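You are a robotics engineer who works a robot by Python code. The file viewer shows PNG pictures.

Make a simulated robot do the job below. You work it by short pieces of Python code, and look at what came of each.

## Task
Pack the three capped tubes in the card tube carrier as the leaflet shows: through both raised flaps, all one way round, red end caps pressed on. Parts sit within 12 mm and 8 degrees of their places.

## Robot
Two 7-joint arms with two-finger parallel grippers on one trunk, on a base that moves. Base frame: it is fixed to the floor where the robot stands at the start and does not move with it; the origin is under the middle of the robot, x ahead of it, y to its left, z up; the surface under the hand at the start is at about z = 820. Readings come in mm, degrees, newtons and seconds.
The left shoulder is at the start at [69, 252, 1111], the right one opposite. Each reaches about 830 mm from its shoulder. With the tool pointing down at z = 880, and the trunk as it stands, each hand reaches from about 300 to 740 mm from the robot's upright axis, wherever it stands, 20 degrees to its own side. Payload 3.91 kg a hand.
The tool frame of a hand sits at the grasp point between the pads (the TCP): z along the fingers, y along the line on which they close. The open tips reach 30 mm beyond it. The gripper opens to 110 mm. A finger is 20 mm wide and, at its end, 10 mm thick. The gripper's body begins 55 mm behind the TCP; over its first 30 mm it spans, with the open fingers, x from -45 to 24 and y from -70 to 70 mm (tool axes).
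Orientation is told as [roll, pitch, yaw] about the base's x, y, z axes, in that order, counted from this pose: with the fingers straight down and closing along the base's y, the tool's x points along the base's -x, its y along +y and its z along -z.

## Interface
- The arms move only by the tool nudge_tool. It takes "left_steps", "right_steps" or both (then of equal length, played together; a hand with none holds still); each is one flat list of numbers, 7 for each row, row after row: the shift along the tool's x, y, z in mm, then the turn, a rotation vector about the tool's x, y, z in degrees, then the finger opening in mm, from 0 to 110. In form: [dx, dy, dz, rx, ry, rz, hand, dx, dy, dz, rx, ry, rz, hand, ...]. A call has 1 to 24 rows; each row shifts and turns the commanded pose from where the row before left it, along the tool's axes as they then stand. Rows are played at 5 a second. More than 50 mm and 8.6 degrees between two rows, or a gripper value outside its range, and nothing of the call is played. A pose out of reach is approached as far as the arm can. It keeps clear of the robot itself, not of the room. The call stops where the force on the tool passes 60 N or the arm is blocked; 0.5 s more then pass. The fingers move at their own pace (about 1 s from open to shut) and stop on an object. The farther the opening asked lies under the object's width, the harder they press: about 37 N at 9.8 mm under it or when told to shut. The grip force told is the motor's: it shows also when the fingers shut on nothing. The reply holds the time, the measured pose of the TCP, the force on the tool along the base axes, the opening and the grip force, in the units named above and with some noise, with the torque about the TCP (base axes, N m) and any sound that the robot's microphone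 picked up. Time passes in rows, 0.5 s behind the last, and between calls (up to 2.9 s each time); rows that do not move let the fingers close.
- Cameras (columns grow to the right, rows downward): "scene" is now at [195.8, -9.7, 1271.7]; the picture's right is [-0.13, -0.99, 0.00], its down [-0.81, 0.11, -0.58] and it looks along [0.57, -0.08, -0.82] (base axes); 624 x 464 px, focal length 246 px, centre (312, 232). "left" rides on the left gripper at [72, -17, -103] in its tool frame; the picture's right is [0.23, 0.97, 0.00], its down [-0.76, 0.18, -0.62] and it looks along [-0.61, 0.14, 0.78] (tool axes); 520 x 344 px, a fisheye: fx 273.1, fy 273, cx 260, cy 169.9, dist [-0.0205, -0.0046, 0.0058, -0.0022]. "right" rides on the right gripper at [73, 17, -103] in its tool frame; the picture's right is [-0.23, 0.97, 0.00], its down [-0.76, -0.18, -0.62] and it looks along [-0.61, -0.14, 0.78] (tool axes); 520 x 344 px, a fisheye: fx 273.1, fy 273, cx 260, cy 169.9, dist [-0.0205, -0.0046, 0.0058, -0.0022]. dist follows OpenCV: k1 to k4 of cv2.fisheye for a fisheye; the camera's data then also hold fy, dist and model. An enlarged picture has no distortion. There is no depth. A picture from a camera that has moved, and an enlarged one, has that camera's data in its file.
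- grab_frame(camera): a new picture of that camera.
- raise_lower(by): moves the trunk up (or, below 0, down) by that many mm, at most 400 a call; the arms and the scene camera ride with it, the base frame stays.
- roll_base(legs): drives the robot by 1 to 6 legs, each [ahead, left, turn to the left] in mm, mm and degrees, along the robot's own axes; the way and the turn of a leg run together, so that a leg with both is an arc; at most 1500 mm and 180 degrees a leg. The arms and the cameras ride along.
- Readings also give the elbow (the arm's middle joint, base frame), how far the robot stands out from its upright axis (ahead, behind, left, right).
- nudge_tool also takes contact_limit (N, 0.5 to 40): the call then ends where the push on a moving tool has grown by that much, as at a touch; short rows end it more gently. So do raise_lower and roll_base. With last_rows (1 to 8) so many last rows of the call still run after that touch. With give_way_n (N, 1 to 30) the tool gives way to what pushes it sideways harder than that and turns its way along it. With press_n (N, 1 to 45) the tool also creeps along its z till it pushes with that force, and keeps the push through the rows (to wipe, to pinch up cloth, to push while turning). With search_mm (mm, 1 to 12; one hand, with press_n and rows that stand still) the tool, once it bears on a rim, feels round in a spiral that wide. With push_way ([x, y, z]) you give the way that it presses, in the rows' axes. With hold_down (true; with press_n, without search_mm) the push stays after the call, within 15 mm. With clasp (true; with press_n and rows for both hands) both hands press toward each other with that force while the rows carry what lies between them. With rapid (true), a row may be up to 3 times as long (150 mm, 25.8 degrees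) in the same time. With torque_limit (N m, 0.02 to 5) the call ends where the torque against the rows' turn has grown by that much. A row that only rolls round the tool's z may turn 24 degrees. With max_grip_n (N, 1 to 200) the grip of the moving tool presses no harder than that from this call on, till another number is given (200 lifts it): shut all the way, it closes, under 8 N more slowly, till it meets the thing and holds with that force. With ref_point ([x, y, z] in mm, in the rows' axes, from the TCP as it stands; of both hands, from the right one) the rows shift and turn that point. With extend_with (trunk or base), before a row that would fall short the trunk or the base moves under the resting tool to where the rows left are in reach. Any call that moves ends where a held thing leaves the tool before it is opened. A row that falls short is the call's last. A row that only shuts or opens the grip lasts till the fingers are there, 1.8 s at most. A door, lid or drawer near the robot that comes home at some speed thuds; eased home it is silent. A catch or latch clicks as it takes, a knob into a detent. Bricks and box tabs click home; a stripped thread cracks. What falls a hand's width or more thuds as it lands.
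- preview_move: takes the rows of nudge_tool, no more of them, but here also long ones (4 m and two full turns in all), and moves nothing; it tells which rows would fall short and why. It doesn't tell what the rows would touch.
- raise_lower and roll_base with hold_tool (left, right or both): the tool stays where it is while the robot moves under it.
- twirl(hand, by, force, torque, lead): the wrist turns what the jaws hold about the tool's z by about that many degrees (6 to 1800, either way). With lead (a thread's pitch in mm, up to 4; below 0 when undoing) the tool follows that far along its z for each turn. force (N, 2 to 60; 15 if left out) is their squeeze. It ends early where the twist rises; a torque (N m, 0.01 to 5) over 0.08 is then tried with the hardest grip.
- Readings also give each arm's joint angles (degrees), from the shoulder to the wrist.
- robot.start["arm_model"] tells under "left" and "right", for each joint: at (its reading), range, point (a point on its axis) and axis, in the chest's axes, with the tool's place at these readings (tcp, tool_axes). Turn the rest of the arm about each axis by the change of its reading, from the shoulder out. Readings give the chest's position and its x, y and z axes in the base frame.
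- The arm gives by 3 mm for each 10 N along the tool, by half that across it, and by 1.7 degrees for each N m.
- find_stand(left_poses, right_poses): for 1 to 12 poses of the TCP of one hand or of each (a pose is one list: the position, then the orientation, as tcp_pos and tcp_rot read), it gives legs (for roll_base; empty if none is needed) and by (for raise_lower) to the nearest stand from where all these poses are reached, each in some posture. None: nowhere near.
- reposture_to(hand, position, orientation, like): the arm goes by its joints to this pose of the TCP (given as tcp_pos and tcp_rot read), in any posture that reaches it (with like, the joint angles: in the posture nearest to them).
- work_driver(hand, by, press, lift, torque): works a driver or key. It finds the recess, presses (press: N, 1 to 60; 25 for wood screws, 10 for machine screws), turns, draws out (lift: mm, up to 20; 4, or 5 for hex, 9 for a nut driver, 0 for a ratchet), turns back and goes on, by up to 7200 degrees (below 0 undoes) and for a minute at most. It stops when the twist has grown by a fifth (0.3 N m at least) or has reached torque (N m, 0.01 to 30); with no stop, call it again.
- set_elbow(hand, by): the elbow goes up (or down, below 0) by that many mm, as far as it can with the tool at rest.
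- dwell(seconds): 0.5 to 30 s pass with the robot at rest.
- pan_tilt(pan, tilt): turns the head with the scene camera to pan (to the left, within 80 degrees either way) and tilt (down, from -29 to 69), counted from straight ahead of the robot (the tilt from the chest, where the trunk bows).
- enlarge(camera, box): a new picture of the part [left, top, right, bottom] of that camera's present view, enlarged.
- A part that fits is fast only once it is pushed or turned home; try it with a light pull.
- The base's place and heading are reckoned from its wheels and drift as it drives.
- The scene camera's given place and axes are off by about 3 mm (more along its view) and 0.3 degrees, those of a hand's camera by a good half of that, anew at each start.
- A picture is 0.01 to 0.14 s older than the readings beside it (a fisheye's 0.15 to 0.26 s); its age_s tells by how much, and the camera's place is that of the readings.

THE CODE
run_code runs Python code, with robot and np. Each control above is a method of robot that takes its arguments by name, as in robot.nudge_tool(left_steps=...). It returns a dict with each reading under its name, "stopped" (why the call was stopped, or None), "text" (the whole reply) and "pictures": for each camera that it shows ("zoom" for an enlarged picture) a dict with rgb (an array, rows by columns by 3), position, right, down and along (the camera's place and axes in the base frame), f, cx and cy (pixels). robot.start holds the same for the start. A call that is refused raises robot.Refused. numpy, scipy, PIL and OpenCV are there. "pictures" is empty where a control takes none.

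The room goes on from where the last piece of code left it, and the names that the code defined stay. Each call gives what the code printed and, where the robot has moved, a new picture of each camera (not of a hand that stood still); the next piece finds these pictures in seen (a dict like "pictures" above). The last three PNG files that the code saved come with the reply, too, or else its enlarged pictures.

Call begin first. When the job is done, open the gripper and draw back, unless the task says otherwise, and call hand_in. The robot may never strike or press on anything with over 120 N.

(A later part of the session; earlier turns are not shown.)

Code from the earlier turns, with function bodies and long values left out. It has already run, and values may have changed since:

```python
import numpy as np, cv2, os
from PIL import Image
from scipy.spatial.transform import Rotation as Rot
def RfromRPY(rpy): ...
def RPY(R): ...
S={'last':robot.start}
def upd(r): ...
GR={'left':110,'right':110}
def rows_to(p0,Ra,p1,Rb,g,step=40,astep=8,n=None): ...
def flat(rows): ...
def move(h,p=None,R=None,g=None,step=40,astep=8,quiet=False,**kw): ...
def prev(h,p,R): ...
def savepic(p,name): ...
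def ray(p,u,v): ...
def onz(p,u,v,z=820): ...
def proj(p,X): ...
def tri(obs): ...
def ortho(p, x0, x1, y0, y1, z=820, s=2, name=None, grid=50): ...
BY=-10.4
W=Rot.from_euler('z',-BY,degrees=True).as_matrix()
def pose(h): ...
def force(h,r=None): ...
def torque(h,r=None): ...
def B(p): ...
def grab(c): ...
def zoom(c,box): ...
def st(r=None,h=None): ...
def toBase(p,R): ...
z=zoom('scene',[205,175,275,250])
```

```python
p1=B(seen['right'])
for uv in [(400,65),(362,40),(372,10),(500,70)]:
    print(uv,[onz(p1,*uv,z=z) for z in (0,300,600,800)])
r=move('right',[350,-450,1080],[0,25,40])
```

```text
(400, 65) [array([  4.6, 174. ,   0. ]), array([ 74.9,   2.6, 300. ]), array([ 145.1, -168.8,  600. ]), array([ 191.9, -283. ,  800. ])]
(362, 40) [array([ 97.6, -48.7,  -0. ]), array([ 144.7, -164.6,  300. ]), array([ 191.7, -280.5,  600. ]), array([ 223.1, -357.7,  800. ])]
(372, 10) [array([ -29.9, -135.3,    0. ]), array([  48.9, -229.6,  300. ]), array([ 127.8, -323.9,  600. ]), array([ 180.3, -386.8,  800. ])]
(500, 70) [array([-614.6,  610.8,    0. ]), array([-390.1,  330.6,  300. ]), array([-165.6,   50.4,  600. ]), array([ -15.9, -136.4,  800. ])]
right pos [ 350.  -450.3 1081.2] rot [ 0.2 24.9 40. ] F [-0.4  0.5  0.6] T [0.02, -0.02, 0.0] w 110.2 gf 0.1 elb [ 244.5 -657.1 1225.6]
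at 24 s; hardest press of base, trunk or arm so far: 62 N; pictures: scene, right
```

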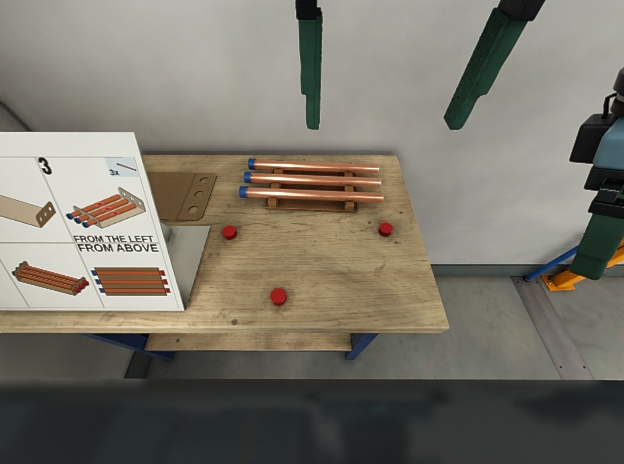

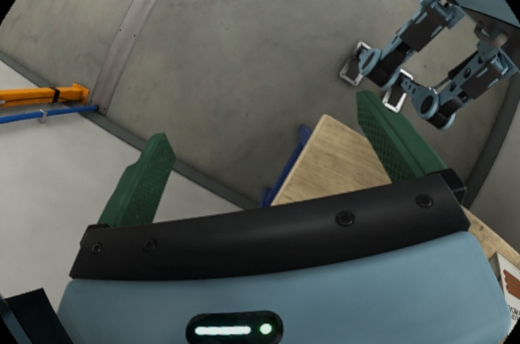

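```python
p2=B(seen['right'])
print('Lknee',tri([(p1,402,62),(p2,430,103)]))
print('Rknee',tri([(p1,366,10),(p2,372,63)]))
print('toe',onz(p2,350,80,0),onz(p2,393,109,0))
sc=B(seen['scene'])
print('shelf',[onz(sc,250,351,z) for z in (150,250,350,450)])
AM=robot.start['arm_model']
def fk(h,q,r=None):
    r=r or S['last'];m=AM[h]
    pts=[np.array(p,float) for p in m['point']];ax=[np.array(a,float) for a in m['axis']]
    tcp=np.array(m['tcp'],float);T=np.array(m['tool_axes'],float).T
    for i in range(7):
        Rr=Rot.from_rotvec(ax[i]/np.linalg.norm(ax[i])*(q[i]-m['at'][i]),degrees=True).as_matrix()
        for j in range(i+1,7):
            pts[j]=pts[i]+Rr@(pts[j]-pts[i]);ax[j]=Rr@ax[j]
        tcp=pts[i]+Rr@(tcp-pts[i]);T=Rr@T
    C=np.array(r['chest axes']).T;c=np.array(r['chest position'])
    return [W@(c+C@p) for p in pts],W@(c+C@tcp),W@C@T
for h in('left','right'):
    pts,t,T=fk(h,S['last'][h+'_joint angles']);print(h,np.array(pts),t,RPY(T));print(pose(h)[0])
```

```text
Lknee (array([ 85. , -61.4, 412.3]), [5.6, 5.6])
Rknee (array([ 123.4, -312.1,  534.3]), [0.7, 0.7])
toe [  89.5 -252.5    0. ] [ 92.1 -10.2   0. ]
shelf [array([376.7, 111.1, 150. ]), array([360.6,  88.1, 250. ]), array([344.4,  65.1, 350. ]), array([328.2,  42.1, 450. ])]
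left [[  68.8   36.  1111.4]
 [  68.8  106.  1111.4]
 [ 156.   108.  1160.2]
 [ 356.9   83.3 1279.3]
 [ 388.3   -6.7 1317.7]
 [ 399.4 -208.6 1370.3]
 [ 399.2 -208.6 1315.3]] [ 398.9 -208.5 1180.3] [ 0.   0.1 -0.2]
[ 397.6 -209.6 1180.3]
right [[  68.4 -328.  1111.4]
 [  68.4 -398.  1111.4]
 [ 114.1 -480.5 1144.1]
 [ 245.  -656.8 1227.6]
 [ 314.8 -583.2 1244. ]
 [ 412.1 -398.6 1252.9]
 [ 394.4 -413.3 1202.9]] [ 350.7 -449.4 1080.5] [ 0.1 24.8 39.9]
[ 350.  -450.3 1081.2]
at 24 s; hardest press of base, trunk or arm so far: 62 N; pictures: none, as the robot has not moved
```

```python
r=move('left',[330,-30,1200],[0,0,0])
r=move('right',[430,-230,950],[0,0,0],g=0)
r=move('right',[430,-230,868],[0,0,0])
r=move('right',[430,-230,840],step=3,contact_limit=3)
r=upd(robot.dwell(seconds=0.6));st(r,'right')
TZ=pose('right')[0][2]
r=move('right',[430,-230,900])
```

```text
left pos [ 378.8 -155.4 1186.5] rot [ 0.   0.1 -0.1] F [ 1.4  0.2 -0.2] T [-0.0, 0.02, -0.01] w 109.9 gf 0.0 elb [ 373.1  125.1 1242.9]
  >> left hand out of reach, approached as far as the arm can: row 2 (row 2: the arm would meet the robot's body; short by 19.0 mm and 0.0 degrees)
right pos [ 429.2 -231.2  950.1] rot [0.1 0.1 0.4] F [ 0.5 -0.4  0. ] T [0.03, -0.04, -0.04] w 0.0 gf 29.2 elb [ 360.2 -521.6 1224.3]
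right pos [ 429.9 -229.1  866. ] rot [-0.4  0.  -0.1] F [ 0.4  0.8 -0.1] T [-0.0, 0.01, -0.01] w 0.0 gf 28.6 elb [ 375.4 -506.7 1183.1]
right pos [ 430.4 -230.   849.8] rot [-0.4  0.  -0.1] F [-0.6  0.1  0. ] T [0.0, -0.01, -0.03] w 0.0 gf 28.8 elb [ 381.5 -501.8 1171.7]
STOPPED: stopped in row 8 (right hand): the force on the tool changed by as much as was asked; the commanded pose now lies on the row's line, as far along as the tool got
right pos [ 430.4 -230.   849.8] rot [-0.4  0.  -0.1] F [ 0.9 -0.4 -0.3] T [-0.02, 0.03, 0.01] w 0.0 gf 28.3 elb [ 381.5 -501.8 1171.7]
right pos [ 430.1 -231.6  900.6] rot [-0.3 -0.2 -0.1] F [ 0.1 -1.1  0.4] T [-0.01, -0.01, -0.01] w 0.0 gf 28.6 elb [ 367.9 -512.3 1205. ]
at 32 s; hardest press of base, trunk or arm so far: 62 N; pictures: scene, right, left
```

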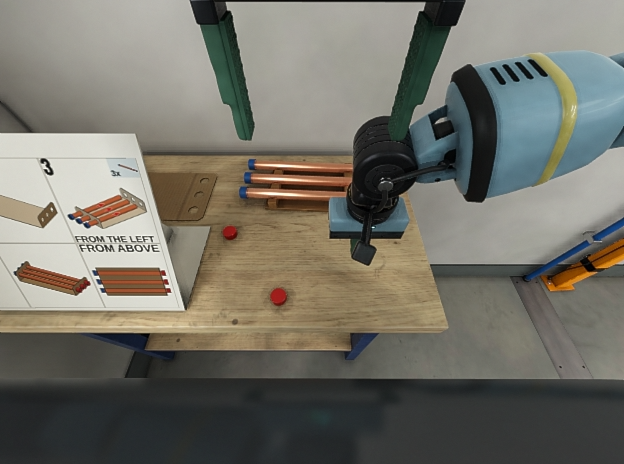

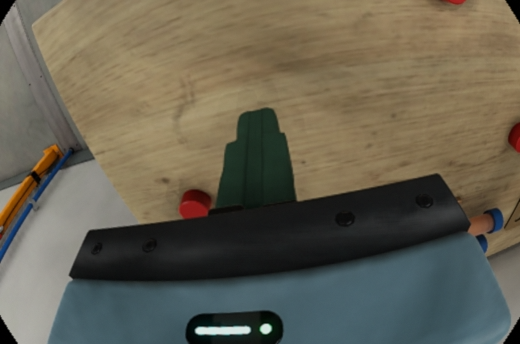

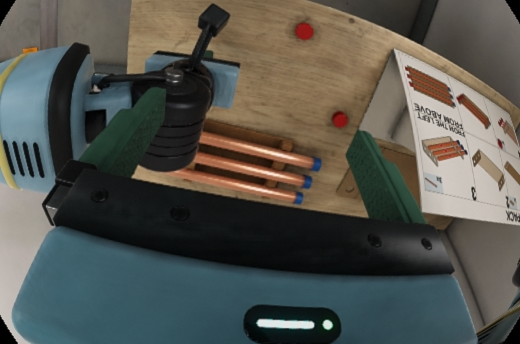

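```python
r=move('left',[420,-60,1190],[0,0,0])
r=move('left',[400,20,1190],[0,0,0])
r=move('right',[380,-85,920],[0,0,0],g=60)
def redblobs(p,minA=30):
    im=p['rgb'].astype(int);m=((im[...,0]>70)&(im[...,0]>2.6*im[...,1])&(im[...,0]>2.6*im[...,2])).astype(np.uint8)
    n,l,s,c=cv2.connectedComponentsWithStats(m)
    return [(c[i],s[i]) for i in range(1,n) if s[i,4]>minA]
p=grab('right')
for c,s in redblobs(p): print(c,s,onz(p,*c,z=829))
p=grab('scene')
for c,s in redblobs(p): print('scene',c,s,onz(p,*c,z=829))
```

```text
left pos [ 419.8  -59.2 1192. ] rot [-0.1  0.2 -0.2] F [ 0.4 -0.3 -0.5] T [0.03, -0.04, -0.01] w 109.9 gf 0.0 elb [ 335.4  217.4 1274.7]
left pos [ 400.7   20.8 1187.7] rot [-0.1 -0.1  0.3] F [-0.3 -0.1  0. ] T [-0.01, -0.04, -0.02] w 109.9 gf 0.1 elb [ 309.1  290.3 1252.3]
right pos [377.7 -84.  920.4] rot [-0.2 -0.1 -0.2] F [ 1.1 -0.8 -0.5] T [-0.03, 0.0, -0.02] w 59.9 gf 0.0 elb [ 386.8 -371.5 1211.8]
[256.8  64.6] [ 237   44   40   41 1266] [361.3 -84.1 829. ]
[509.6  69.7] [506  65   8  10  31] [391.1 166.7 829. ]
[398.4 176.3] [387 170  25  13 230] [498.7  31.6 829. ]
scene [385.5 228.6] [379 223  13  13 114] [ 515.4 -311.   829. ]
scene [ 82. 286.] [ 76 281  13  11  51] [380.4 293.9 829. ]
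scene [278.3 296.3] [271 288  15  17 202] [359.7 -83.9 829. ]
at 35 s; hardest press of base, trunk or arm so far: 62 N; pictures: scene, right, left
```

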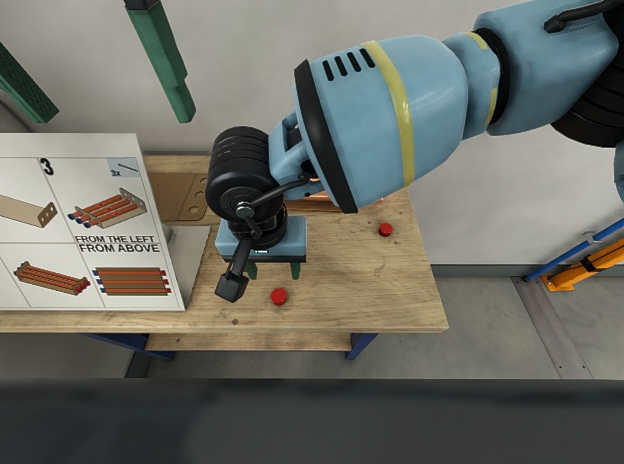

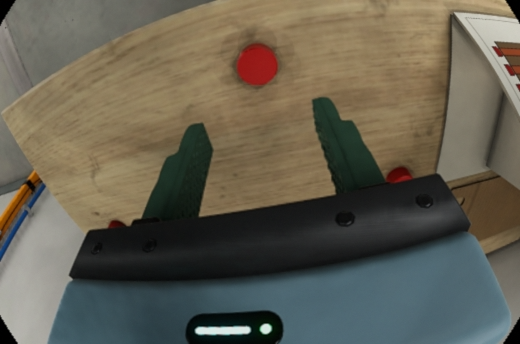

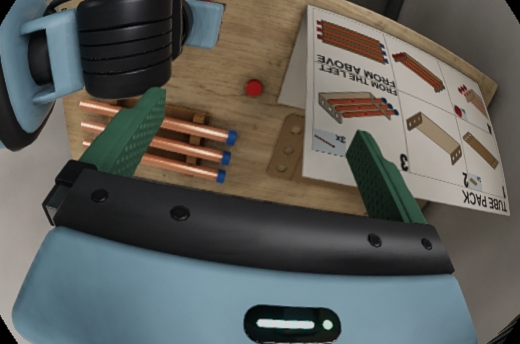

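```python
def grip(h,g,n=1,**kw):
    GR[h]=g
    r=upd(robot.nudge_tool(**{h+'_steps':flat([[0,0,0,0,0,0,g]]*n)},**kw));st(r,h);return r
r=move('right',[360.5,-84,880],[0,0,0],g=60)
r=move('right',[360.5,-84,854],[0,0,0],step=10,contact_limit=8)
r=grip('right',0,2,max_grip_n=20)
r=move('right',[360.5,-84,885],[0,0,0])
z=zoom('right',[180,40,340,170])
```

```text
right pos [362.5 -84.3 879. ] rot [ 0.  -0.2  0.4] F [-0.7  0.3  0.7] T [0.02, 0.0, 0.01] w 59.9 gf 0.2 elb [ 392.4 -365.2 1191.7]
right pos [361.4 -84.  854.1] rot [ 0.   0.4 -0.2] F [-0.7 -0.4 -0.9] T [0.02, 0.02, -0.06] w 59.9 gf 0.0 elb [ 392.2 -356.4 1179.9]
right pos [361.4 -84.  854.2] rot [ 0.   0.4 -0.2] F [ 0.2 -0.4 -0.7] T [-0.01, -0.0, 0.0] w 27.5 gf 18.2 elb [ 392.2 -356.4 1179.9]
right pos [360.5 -82.3 886.4] rot [-0.  -0.1 -0.1] F [-0.   0.2 -1. ] T [0.03, -0.03, 0.02] w 27.5 gf 18.6 elb [ 387.8 -368.1 1194.2]
at 41 s; hardest press of base, trunk or arm so far: 62 N; pictures: scene, right, 057_zoom.png
```

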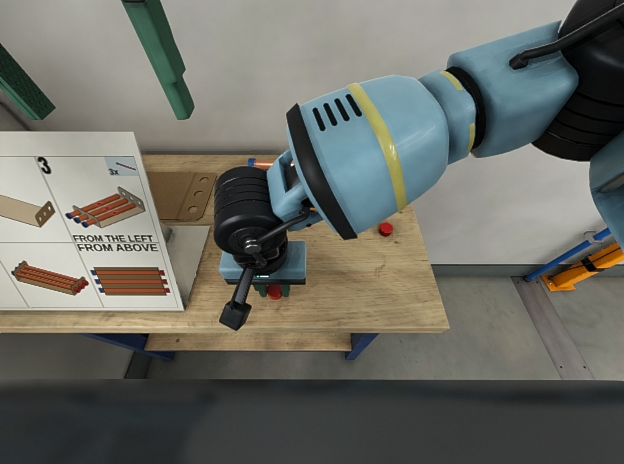

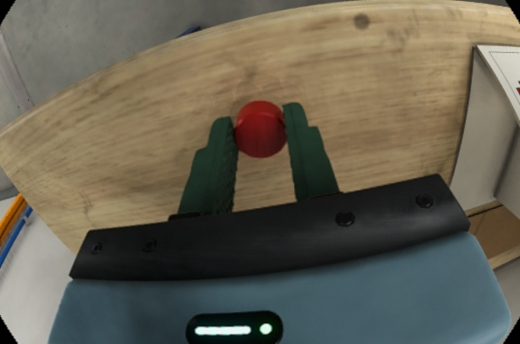

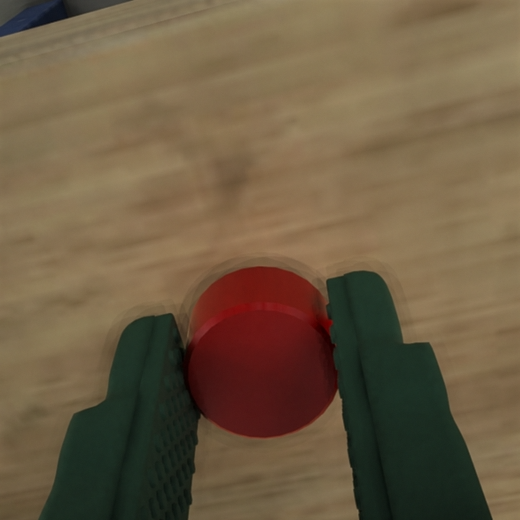

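```python
r=move('right',[535,-240,890],[0,0,0],quiet=True)
r=move('right',[535,-240,862],[0,0,0],quiet=True)
r=move('right',[535,-240,852],step=3,contact_limit=3)
r=grip('right',50,2)
r=move('right',[530,-240,930],quiet=True)
def Rlean(yaw,rx=0,ry=0):
    return Rot.from_euler('y',ry,degrees=True).as_matrix()@Rot.from_euler('x',rx,degrees=True).as_matrix()@RfromRPY([0,0,yaw])
Ra=Rlean(-90,30)
print(Ra[:,2])
r=prev('right',[500,-20,920],Ra)
```

```text
right pos [ 536.7 -238.2  855.1] rot [ 0.1  0.  -0.1] F [-0.3 -0.5 -0.5] T [0.02, 0.03, -0.02] w 27.5 gf 18.5 elb [ 385.9 -489.  1154.9]
STOPPED: stopped in row 4 (right hand): the force on the tool changed by as much as was asked; the commanded pose now lies on the row's line, as far along as the tool got
right pos [ 536.7 -238.3  855. ] rot [ 0.1  0.  -0.1] F [ 0.2 -0.2  0. ] T [-0.02, 0.02, -0.01] w 49.4 gf 0.0 elb [ 385.9 -489.  1154.9]
[ 0.   0.5 -0.9]
every row is in reach
at 46 s; hardest press of base, trunk or arm so far: 62 N; pictures: scene, right
```

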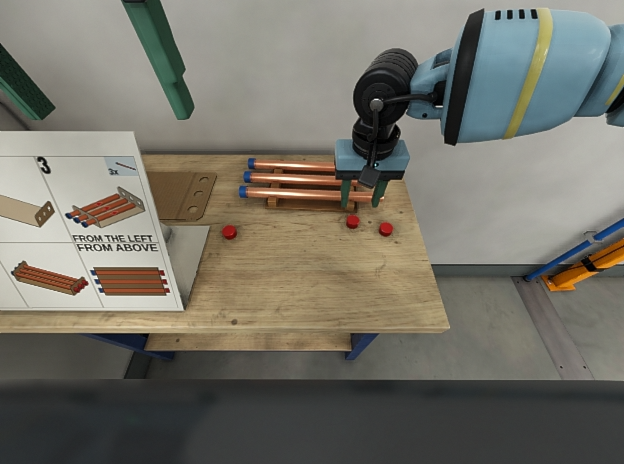

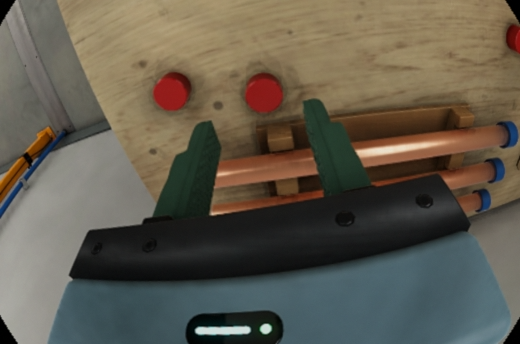

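```python
r=move('right',[500,-120,940],Ra,g=55)
r=move('right',[501,-10,915],Ra)
p=grab('right')
for c,s in redblobs(p): print(c,s,onz(p,*c,z=829))
```

```text
right pos [ 502.7 -120.9  942.8] rot [ -0.3  30.4 -90.5] F [-0.2  0.3 -0.5] T [-0.03, -0.03, -0.03] w 54.3 gf 0.1 elb [ 377.9 -483.5 1195.4]
right pos [499.  -10.  915.2] rot [  0.2  29.8 -90. ] F [ 0.2 -0.4 -0.4] T [-0.03, 0.02, 0.0] w 54.3 gf 0.0 elb [ 394.5 -377.7 1180.8]
[269.6  86. ] [ 251   68   38   37 1119] [507.1  34.1 829. ]
at 51 s; hardest press of base, trunk or arm so far: 62 N; pictures: scene, right
```

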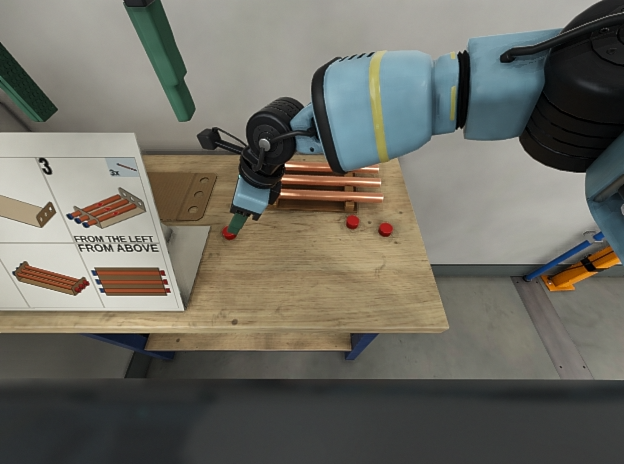

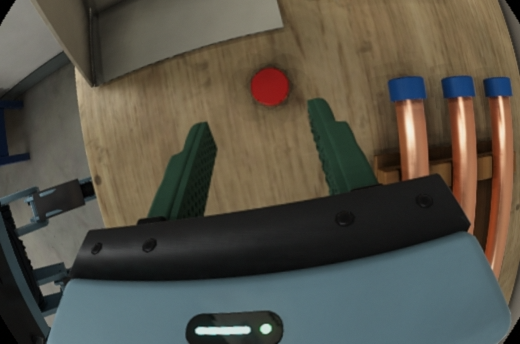

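```python
r=move('right',[506,14,870],Ra,quiet=True)
r=move('right',[506,21,854],Ra,step=5,contact_limit=6)
r=grip('right',0,2,max_grip_n=20)
r=move('right',[506,10,895],Ra)
z=zoom('right',[180,40,340,170])
```

```text
right pos [507.2  21.8 853.7] rot [ -0.3  29.9 -90.4] F [ 1.2 -0.6 -0.1] T [0.01, 0.02, 0.05] w 54.3 gf 0.0 elb [ 396.1 -340.1 1131.4]
right pos [507.2  21.9 853.6] rot [ -0.3  29.9 -90.4] F [ 0.1 -0.2  0.3] T [-0.01, 0.03, 0.01] w 28.1 gf 18.7 elb [ 396.1 -340.1 1131.4]
right pos [504.3   8.9 893.7] rot [  0.   29.9 -89.7] F [0.1 0.6 0.4] T [0.01, 0.01, -0.01] w 28.3 gf 18.2 elb [ 395.6 -357.5 1160.5]
at 56 s; hardest press of base, trunk or arm so far: 62 N; pictures: scene, right, 074_zoom.png
```

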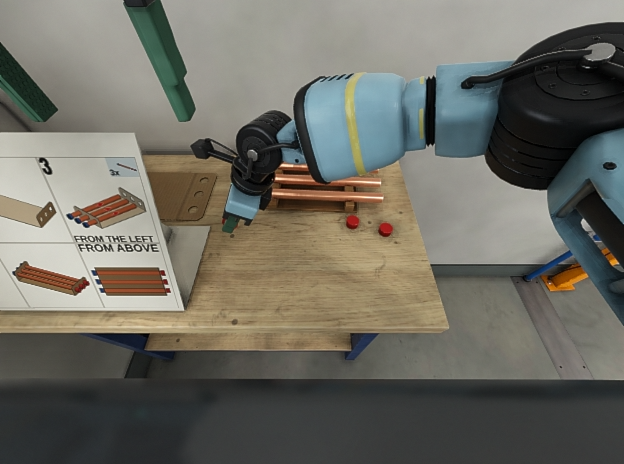

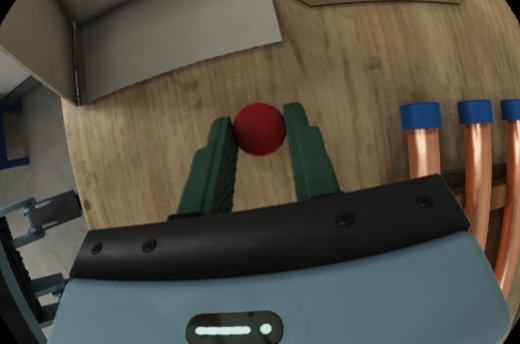

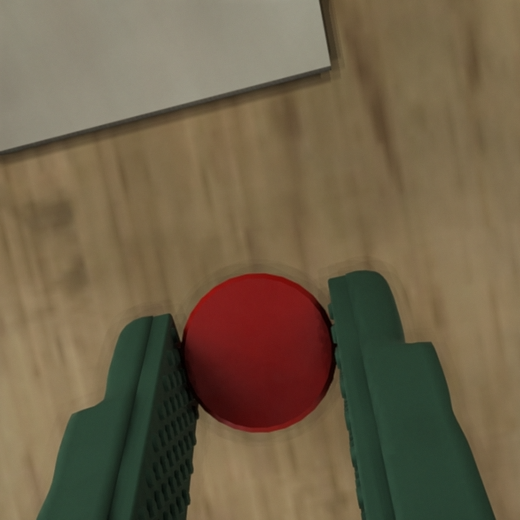

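```python
r=move('right',[524,-175,890],Ra,quiet=True)
r=move('right',[526,-180,866],Ra,quiet=True)
r=move('right',[526,-180,850],Ra,step=3,contact_limit=3)
r=grip('right',45,2)
r=move('right',[526,-195,930],Ra,quiet=True)
r=move('right',[520,-150,960],[0,0,0])
print(r['trunk travel left (down, up)'],r['stands out'])
```

```text
right pos [ 525.7 -180.7  853.7] rot [  0.2  30.1 -89.6] F [ 0.6 -0.3  0.1] T [0.01, -0.04, 0.04] w 28.3 gf 17.9 elb [ 378.2 -519.3 1137.2]
STOPPED: stopped in row 6 (right hand): the force on the tool changed by as much as was asked; the commanded pose now lies on the row's line, as far along as the tool got
right pos [ 525.7 -180.7  853.7] rot [  0.2  30.1 -89.6] F [-0.9  0.   0.6] T [0.03, -0.0, 0.01] w 45.4 gf 0.0 elb [ 378.2 -519.3 1137.2]
right pos [ 520.5 -151.6  959. ] rot [ 0.1 -0.2  0.4] F [-1.1 -0.1  0.1] T [-0.04, -0.03, -0.03] w 45.4 gf 0.0 elb [ 388.7 -424.7 1205. ]
[-377.0, 137.0] [568.0, 298.0, 505.0, 349.0]
at 65 s; hardest press of base, trunk or arm so far: 62 N; pictures: scene, right
```

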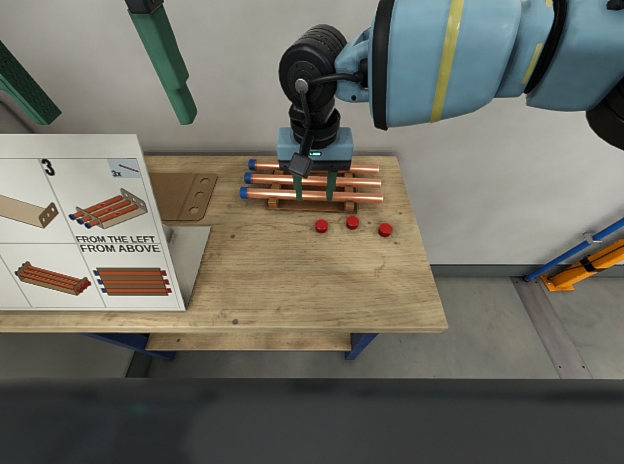

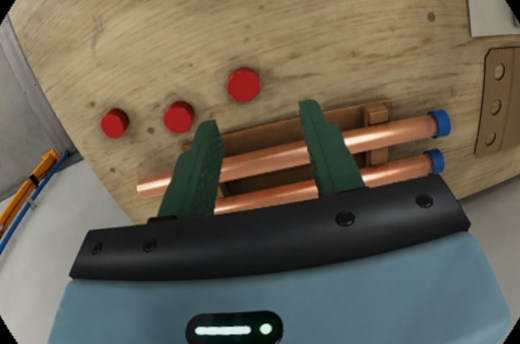

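```python
r=move('left',[400,-20,1300],[0,0,0]);print(r['stands out'])
r=move('right',[480,-200,980],[0,0,0]);print(r['stands out'])
```

```text
left pos [ 401.2    5.3 1231.3] rot [0.  0.  0.3] F [-0.7  0.6  0.6] T [-0.01, -0.0, -0.02] w 109.9 gf 0.0 elb [ 312.   263.8 1277. ]
  >> left hand out of reach, approached as far as the arm can: row 2 (row 2: the arm would meet the robot's body; short by 13.0 mm and 0.0 degrees)
[568.0, 298.0, 482.0, 349.0]
right pos [ 479.4 -200.   979.8] rot [-0.2  0.1 -0. ] F [-1.5  0.2 -0.4] T [-0.02, -0.02, 0.01] w 45.4 gf 0.1 elb [ 371.7 -485.5 1223.4]
[525.0, 298.0, 482.0, 403.0]
at 67 s; hardest press of base, trunk or arm so far: 62 N; pictures: scene, right, left
```

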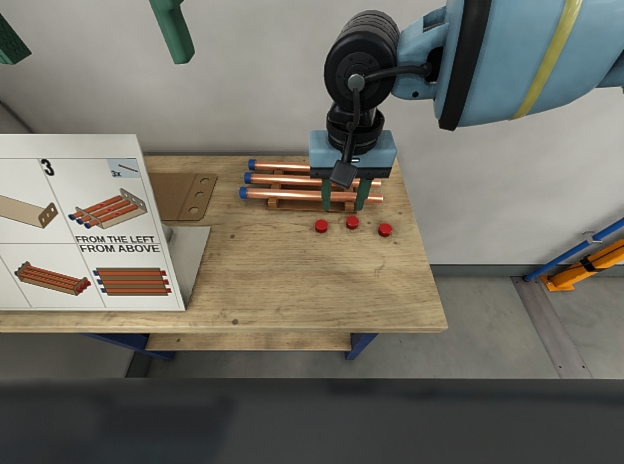

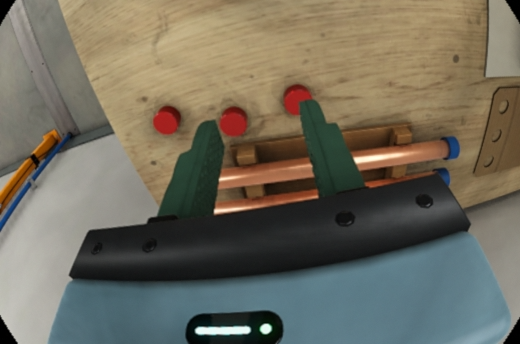

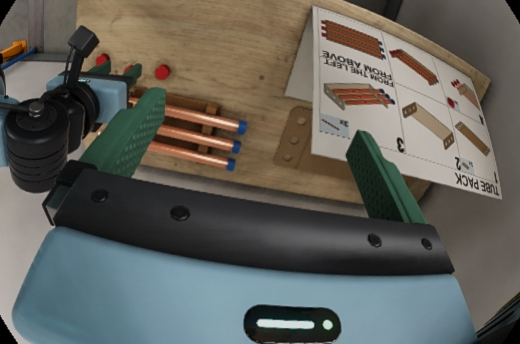

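```python
r=upd(robot.roll_base(legs=[[0,175,0],[80,0,0]],contact_limit=10));st(r)
def basepos(): 
    b=S['last']['robot x, y, heading'];return list((W@np.array([b[0],b[1],0]))[:2])+[b[2]-BY]
print(basepos(),r['stands out'])
r=prev('right',[628,125,852],[0,0,0])
```

```text
left pos [ 480.   178.1 1230.8] rot [0.  0.  0.3] F [ 0.6  0.4 -0.3] T [-0.03, -0.01, 0.01] w 109.9 gf 0.1 elb [ 391.2  436.4 1281.8]
right pos [557.6 -25.7 980.6] rot [-0.2  0.3  0.1] F [-0.1 -0.2 -0.5] T [-0.03, -0.02, -0.01] w 45.4 gf 0.1 elb [ 453.6 -309.2 1222.3]
[np.float64(84.20754054332068), np.float64(28.672113902623295), 0.0] [527.0, 298.0, 482.0, 403.0]
every row is in reach
at 72 s; hardest press of base, trunk or arm so far: 62 N; pictures: scene, right, left
```

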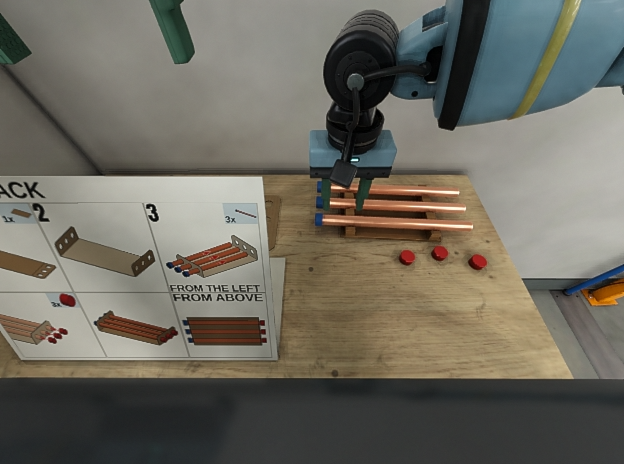

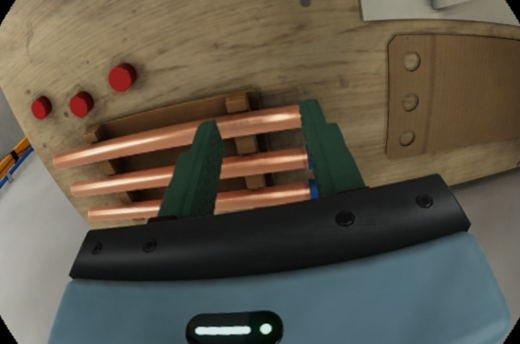

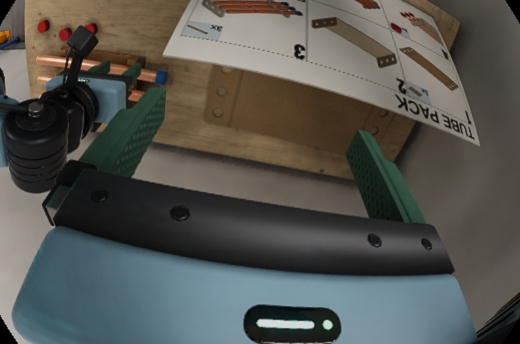

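```python
LC=np.array([486,84,1086.]);LC2=np.array([486,500,1086.]);LB=np.array([336,84,825.])
def segd(a,b,c,d):
    t=np.linspace(0,1,40)[:,None];A=a+(b-a)*t;C=c+(d-c)*t
    return np.min(np.linalg.norm(A[:,None]-C[None],axis=2))
def clear(h='right'):
    pts,t,T=fk(h,S['last'][h+'_joint angles'])
    out={}
    for n,(a,b) in dict(upper=(pts[1],pts[3]),fore=(pts[3],pts[5]),hand=(pts[5],t-T[:,2]*55)).items():
        out[n]=round(min(segd(a,b,LC,LC2),segd(a,b,LC,LB)))
    print('clear',out,'wrist',pts[5],'elbow',pts[3])
ortho(B(seen['left']),480,820,0,650,z=823,s=1.6,name='a.png')
r=move('right',[635,20,950],[0,0,0]);clear()
r=move('right',[635,80,920],[0,0,0]);clear()
```

```text
right pos [635.4  19.8 949.6] rot [0.  0.2 0.2] F [ 0.4 -0.7 -0.6] T [-0.0, 0.01, -0.01] w 45.4 gf 0.1 elb [ 469.  -236.7 1184.9]
clear {'upper': 337, 'fore': 172, 'hand': 164} wrist [ 636.4   19.2 1139.8] elbow [ 473.2 -239.  1184. ]
right pos [632.6  78.8 920.2] rot [-0.2 -0.2 -0.2] F [ 0.4  0.4 -0.8] T [0.01, -0.01, 0.03] w 45.4 gf 0.1 elb [ 472.2 -177.5 1164.4]
clear {'upper': 274, 'fore': 132, 'hand': 147} wrist [ 632.4   80.  1109.4] elbow [ 473.1 -178.6 1163.9]
at 74 s; hardest press of base, trunk or arm so far: 62 N; pictures: scene, right, a.png
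```

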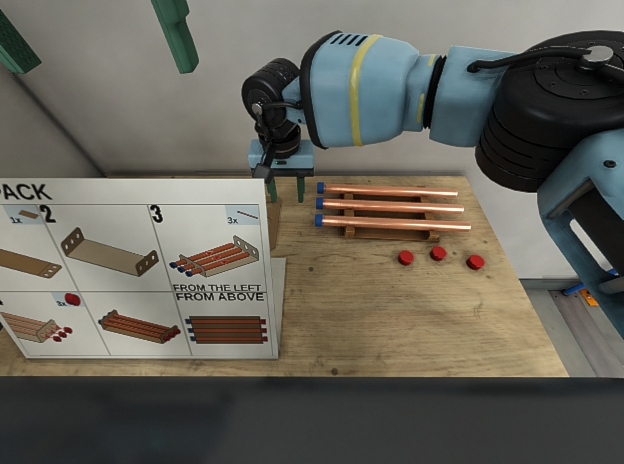

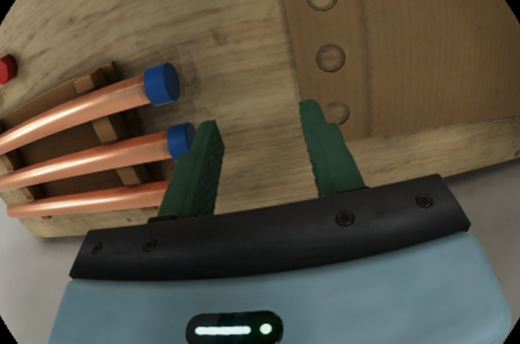

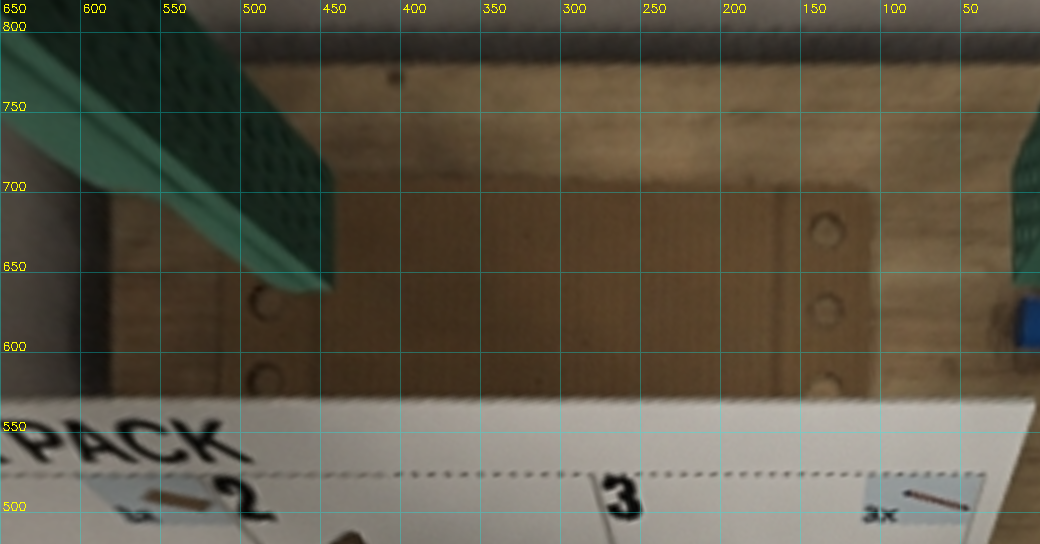

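```python
r=move('right',[632,110,885],[0,0,-1],g=30);clear()
r=move('right',[640,118,872],[0,0,-1]);clear()
z=zoom('right',[180,20,360,170]);savepic(z,'b.png')
ortho(z,570,690,70,190,z=823,s=6,name='a.png',grid=10)
```

```text
right pos [633.3 110.5 884.9] rot [ 0.  -0.2 -0.8] F [ 0.  -0.1  0.1] T [0.03, 0.02, -0.05] w 30.0 gf 0.0 elb [ 471.1 -145.3 1133.1]
clear {'upper': 234, 'fore': 109, 'hand': 146} wrist [ 631.9  111.2 1075.1] elbow [ 469.2 -144.5 1133.6]
right pos [639.9 118.6 872.8] rot [-0.   0.3 -0.8] F [ 0.9 -0.7  0.5] T [-0.01, 0.02, 0.01] w 30.0 gf 0.0 elb [ 467.8 -132.4 1120.9]
clear {'upper': 216, 'fore': 106, 'hand': 156} wrist [ 640.6  118.8 1062.3] elbow [ 465.5 -128.5 1120.8]
at 76 s; hardest press of base, trunk or arm so far: 62 N; pictures: scene, right, b.png, a.png
```

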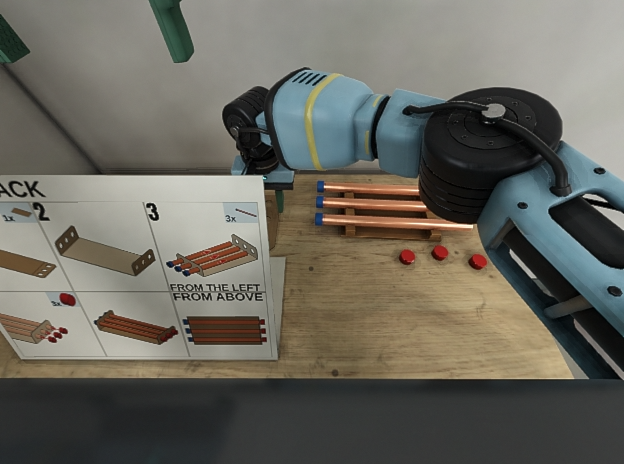

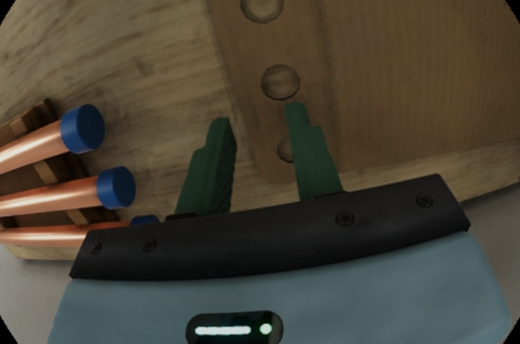

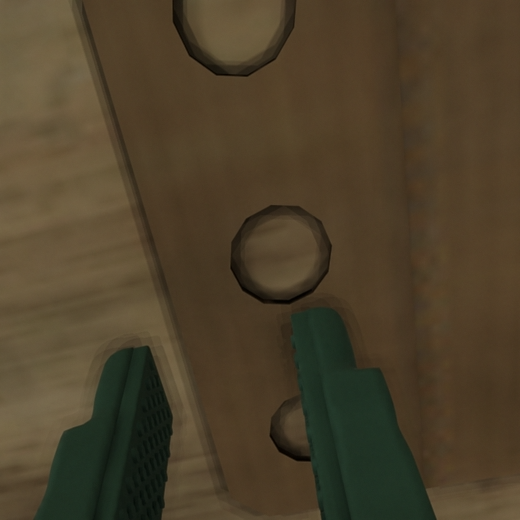

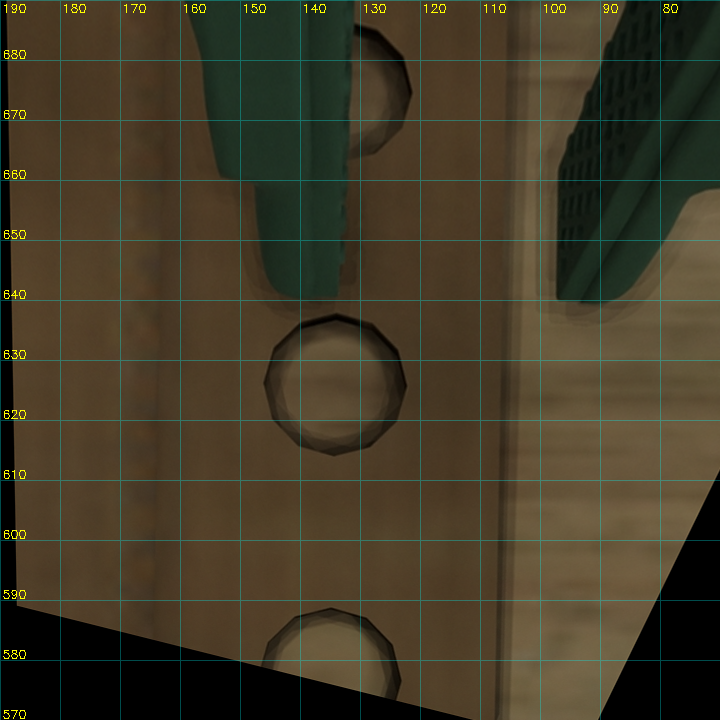

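```python
def mark(p,pts,name,col=(255,255,0),scale=1):
    im=p['rgb'].copy()
    if scale!=1: im=cv2.resize(im,None,fx=scale,fy=scale,interpolation=cv2.INTER_CUBIC)
    for X in pts:
        u,v=(proj(p,X)+0.5)*scale-0.5
        cv2.drawMarker(im,(int(round(u)),int(round(v))),col,cv2.MARKER_CROSS,7,1)
    Image.fromarray(im).save(name)
z=zoom('right',[200,80,330,170])
p0,R=pose('right')
pts=[p0+R@np.array([x,y,zz]) for x in(10,-10) for y in(-25,-15,15,25) for zz in (30,0)]
mark(z,pts,'a.png',scale=2)
print({k:v for k,v in z.items() if k!='rgb'})
```

```text
{'position': array([569.5, 136.2, 977.1]), 'right': array([ 0.2,  1. , -0. ]), 'down': array([ 0.8, -0.2,  0.6]), 'along': array([ 0.6, -0.2, -0.8]), 'f': 1026.9, 'cx': 239.1, 'cy': 440.0, 'age_s': 0.233, 'bench': True}
at 76 s; hardest press of base, trunk or arm so far: 62 N; pictures: a.png
```

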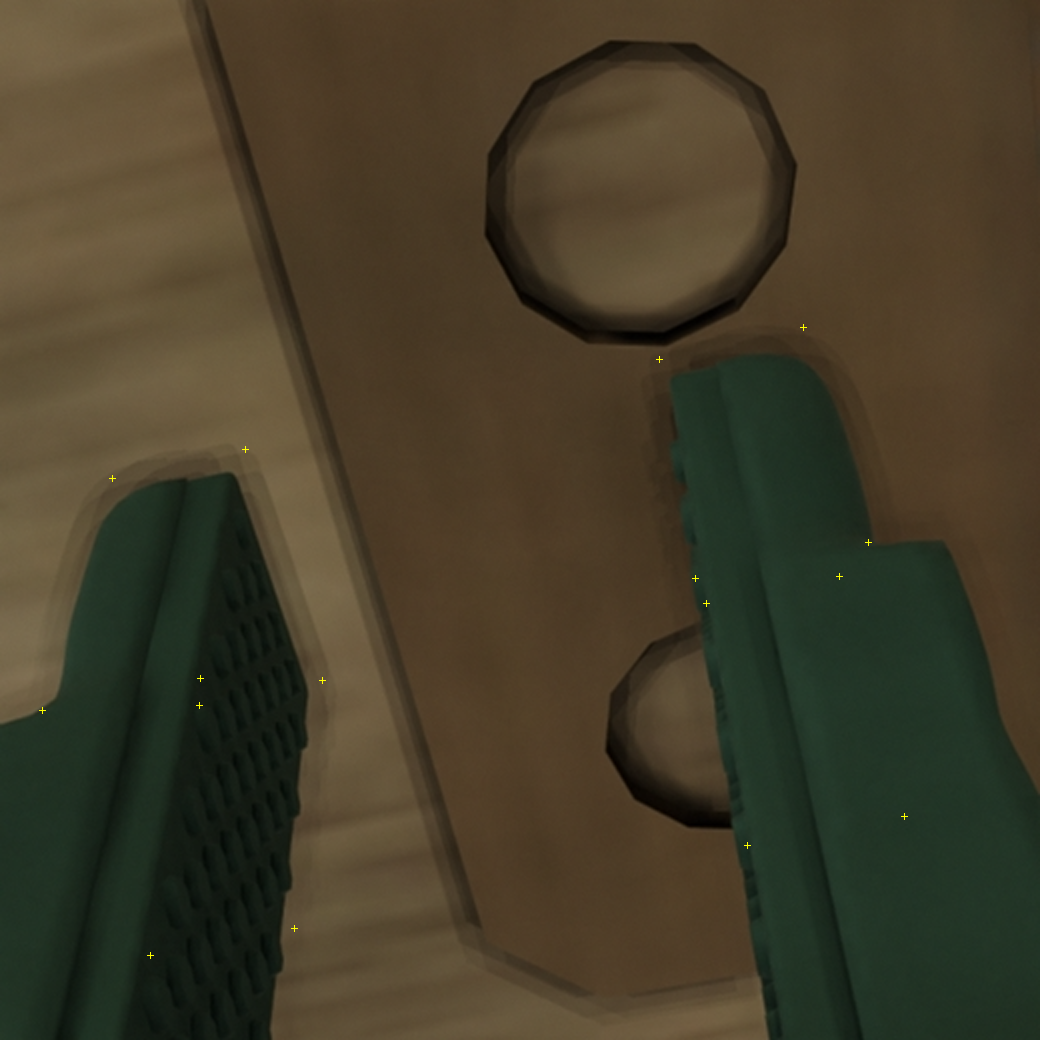

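```python
def settle(h,n=3):
    ps=[];rs=[]
    for i in range(n):
        r=upd(robot.dwell(seconds=0.5));p,R=pose(h);ps.append(p);rs.append(R)
    return np.mean(ps,0),Rot.from_matrix(np.array(rs)).mean().as_matrix()
def fine(h,p,R,tol=0.4,atol=0.25,it=4,quiet=False):
    if np.shape(R)==(3,): R=RfromRPY(R)
    p=np.array(p,float)
    for i in range(it):
        p0,Ra=settle(h,2)
        e=np.linalg.norm(p-p0);a=np.linalg.norm(Rot.from_matrix(Ra.T@R).as_rotvec(degrees=True))
        if e<tol and a<atol: break
        r=upd(robot.nudge_tool(**{h+'_steps':flat(rows_to(p0,Ra,p,R,GR[h]))}))
        if r['stopped']: break
    if not quiet: st(None,h)
def rel(h,d,n=None,step=40,quiet=False,**kw):
    p0,Ra=pose(h)
    rows=rows_to(p0,Ra,p0+np.array(d,float),Ra,GR[h],step,8,n)
    r=upd(robot.nudge_tool(**{h+'_steps':flat(rows)},**kw))
    if not quiet: st(r,h)
    return r
r=move('right',[625.5,115.7,858],[0,0,-1],g=27)
fine('right',[625.5,115.7,857],[0,0,-1])
z=zoom('right',[200,80,330,170]);savepic(z,'a.png')
r=rel('right',[0,0,-10],n=10,contact_limit=3)
print(settle('right')[0])
z=zoom('right',[200,80,330,170]);savepic(z,'b.png')
```

```text
right pos [626.  116.4 857.5] rot [ 0.  -0.2 -1.3] F [ 0.1  0.2 -0.3] T [0.03, -0.01, -0.01] w 27.0 gf 0.1 elb [ 470.3 -138.6 1118.5]
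right pos [625.1 116.2 857.2] rot [-0.1 -0.2 -1.1] F [-0.7 -0.2 -0.7] T [0.01, -0.01, 0.0] w 27.0 gf 0.1 elb [ 472.  -142.6 1116.1]
right pos [625.8 116.1 853.9] rot [-0.  -0.3 -1.2] F [0.1 0.5 0.7] T [-0.03, -0.01, 0.0] w 27.0 gf 0.1 elb [ 469.1 -144.1 1117.3]
STOPPED: stopped in row 7 (right hand): the force on the tool changed by as much as was asked; the commanded pose now lies on the row's line, as far along as the tool got
[625.8 116.2 853.9]
at 86 s; hardest press of base, trunk or arm so far: 62 N; pictures: scene, right, a.png, b.png
```

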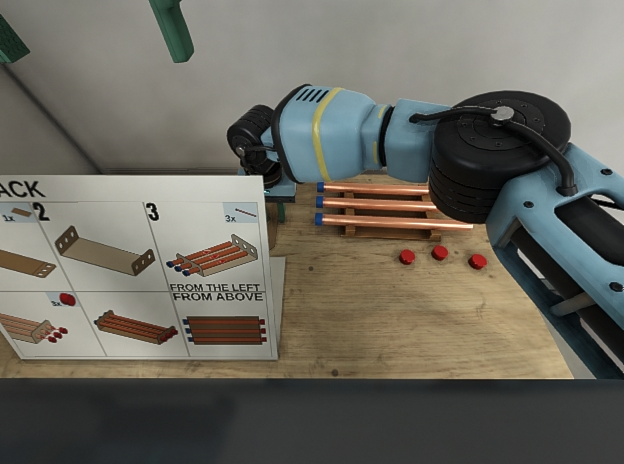

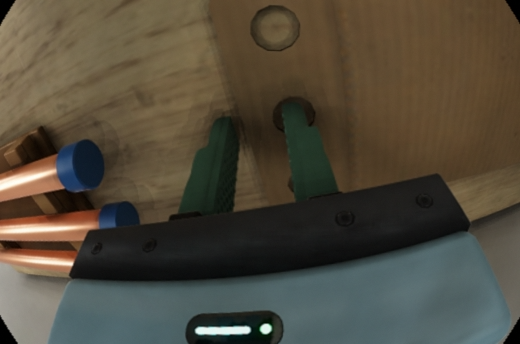

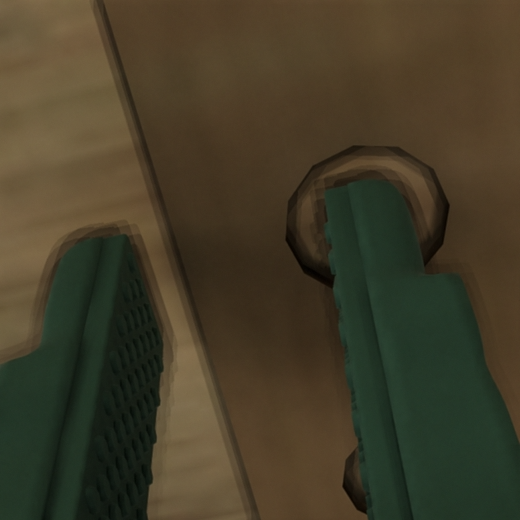

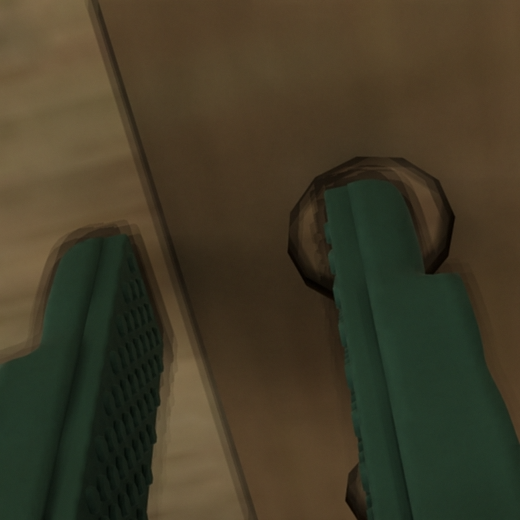

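```python
np.set_printoptions(precision=2,suppress=True)
z=zoom('right',[255,85,325,150]);
p0,R=pose('right')
pts=[p0+R@np.array([x,y,30]) for x in(10,-10) for y in(-23.5,-13.5,13.5,23.5)]
im=ortho(z,605,650,110,155,z=823.5,s=16,grid=5)
for X in pts:
    cv2.drawMarker(im,(int((155-X[1])*16),int((650-X[0])*16)),(255,0,0),cv2.MARKER_CROSS,11,1)
im=np.clip(im*1.8,0,255).astype(np.uint8)
Image.fromarray(im).save('a.png');print(p0,np.array(pts))
```

```text
[625.81 116.18 853.9 ] [[615.48  92.94 823.81]
 [615.69 102.94 823.82]
 [616.25 129.93 823.87]
 [616.46 139.93 823.89]
 [635.47  92.52 823.91]
 [635.68 102.52 823.93]
 [636.25 129.52 823.98]
 [636.46 139.51 823.99]]
at 86 s; hardest press of base, trunk or arm so far: 62 N; pictures: a.png
```

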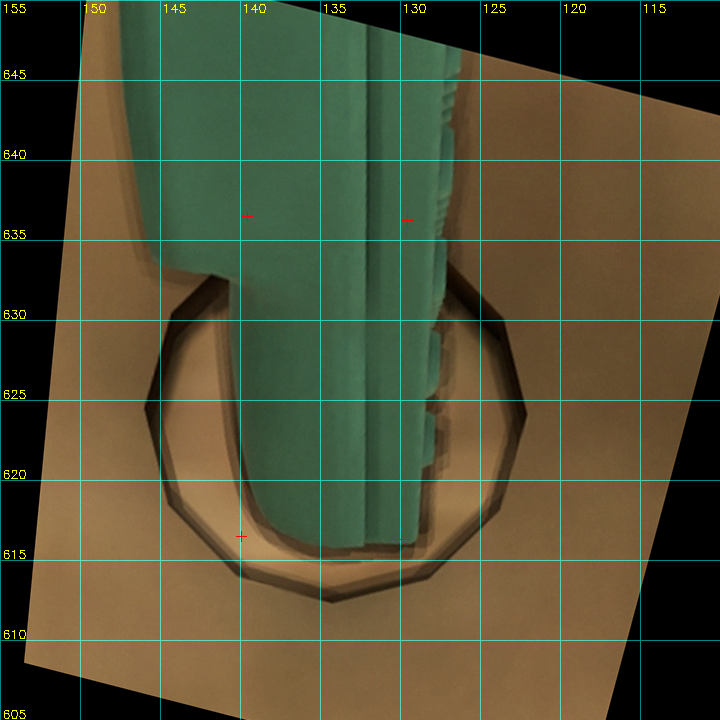

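```python
r=rel('right',[-1.7,0,2.5])
r=rel('right',[0,0,-10],n=10,contact_limit=3)
print(settle('right')[0])
def holeview(name='a.png'):
    z=zoom('right',[255,85,325,150])
    im=ortho(z,605,650,110,155,z=823.5,s=16,grid=5)
    im=np.clip(im*1.8,0,255).astype(np.uint8)
    Image.fromarray(im).save(name)
holeview()
```

```text
right pos [624.94 115.92 855.1 ] rot [ 0.2 -0.4 -1.2] F [0.18 0.13 0.4 ] T [0.01, 0.0, -0.01] w 27.0 gf 0.1 elb [ 470.4  -142.22 1116.6 ]
right pos [623.35 115.73 850.7 ] rot [-0.1 -0.4 -1.2] F [-0.02  0.1  -0.1 ] T [-0.03, -0.01, 0.01] w 27.0 gf 0.1 elb [ 469.04 -140.34 1116.7 ]
STOPPED: stopped in row 7 (right hand): the force on the tool changed by as much as was asked; the commanded pose now lies on the row's line, as far along as the tool got
[623.41 115.77 850.7 ]
at 90 s; hardest press of base, trunk or arm so far: 62 N; pictures: scene, a.png
```

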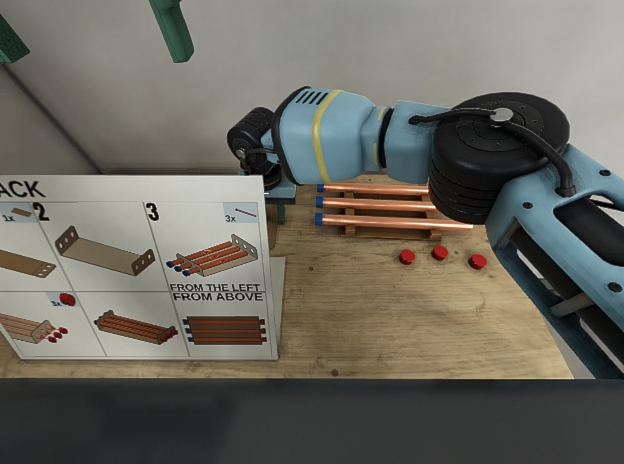

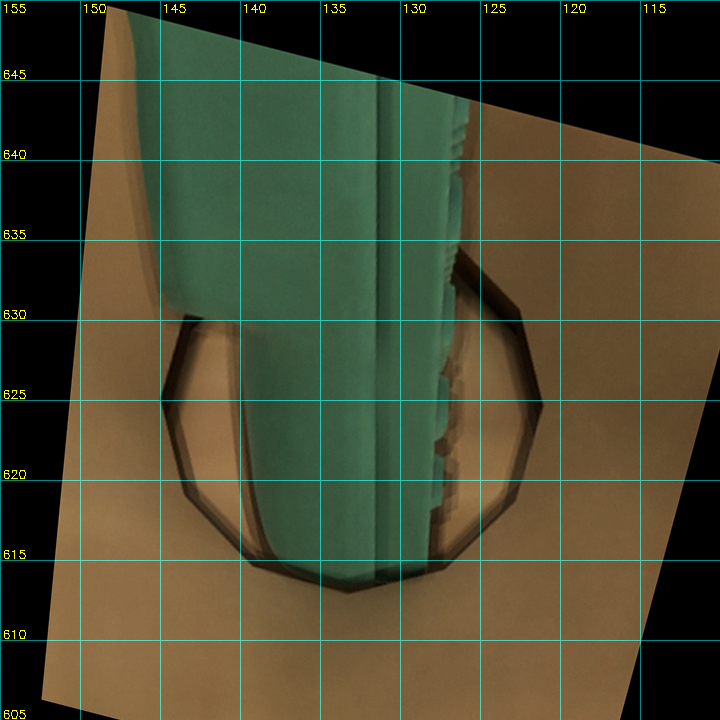

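```python
r=grip('right',0,3,max_grip_n=30)
holeview('a.png')
r=rel('right',[0,0,15],n=5)
r=upd(robot.dwell(seconds=1));st(r,'right')
z=zoom('left',[190,50,430,200])
```

```text
right pos [623.45 115.75 850.7 ] rot [ 0.  -0.4 -1.2] F [0.38 0.17 0.  ] T [-0.01, 0.02, 0.03] w 19.8 gf 27.9 elb [ 469.11 -141.85 1114.8 ]
right pos [623.89 113.9  864.6 ] rot [-0.1 -0.4 -1.2] F [ 0.27 -0.36 -0.4 ] T [-0.08, 0.03, -0.02] w 19.8 gf 28.2 elb [ 469.65 -145.31 1122.9 ]
right pos [623.89 113.9  864.3 ] rot [-0.1 -0.4 -1.2] F [-0.16 -0.23 -0.1 ] T [-0.03, -0.02, 0.02] w 19.8 gf 28.1 elb [ 470.5  -146.07 1123.1 ]
at 94 s; hardest press of base, trunk or arm so far: 62 N; pictures: scene, right, a.png
```

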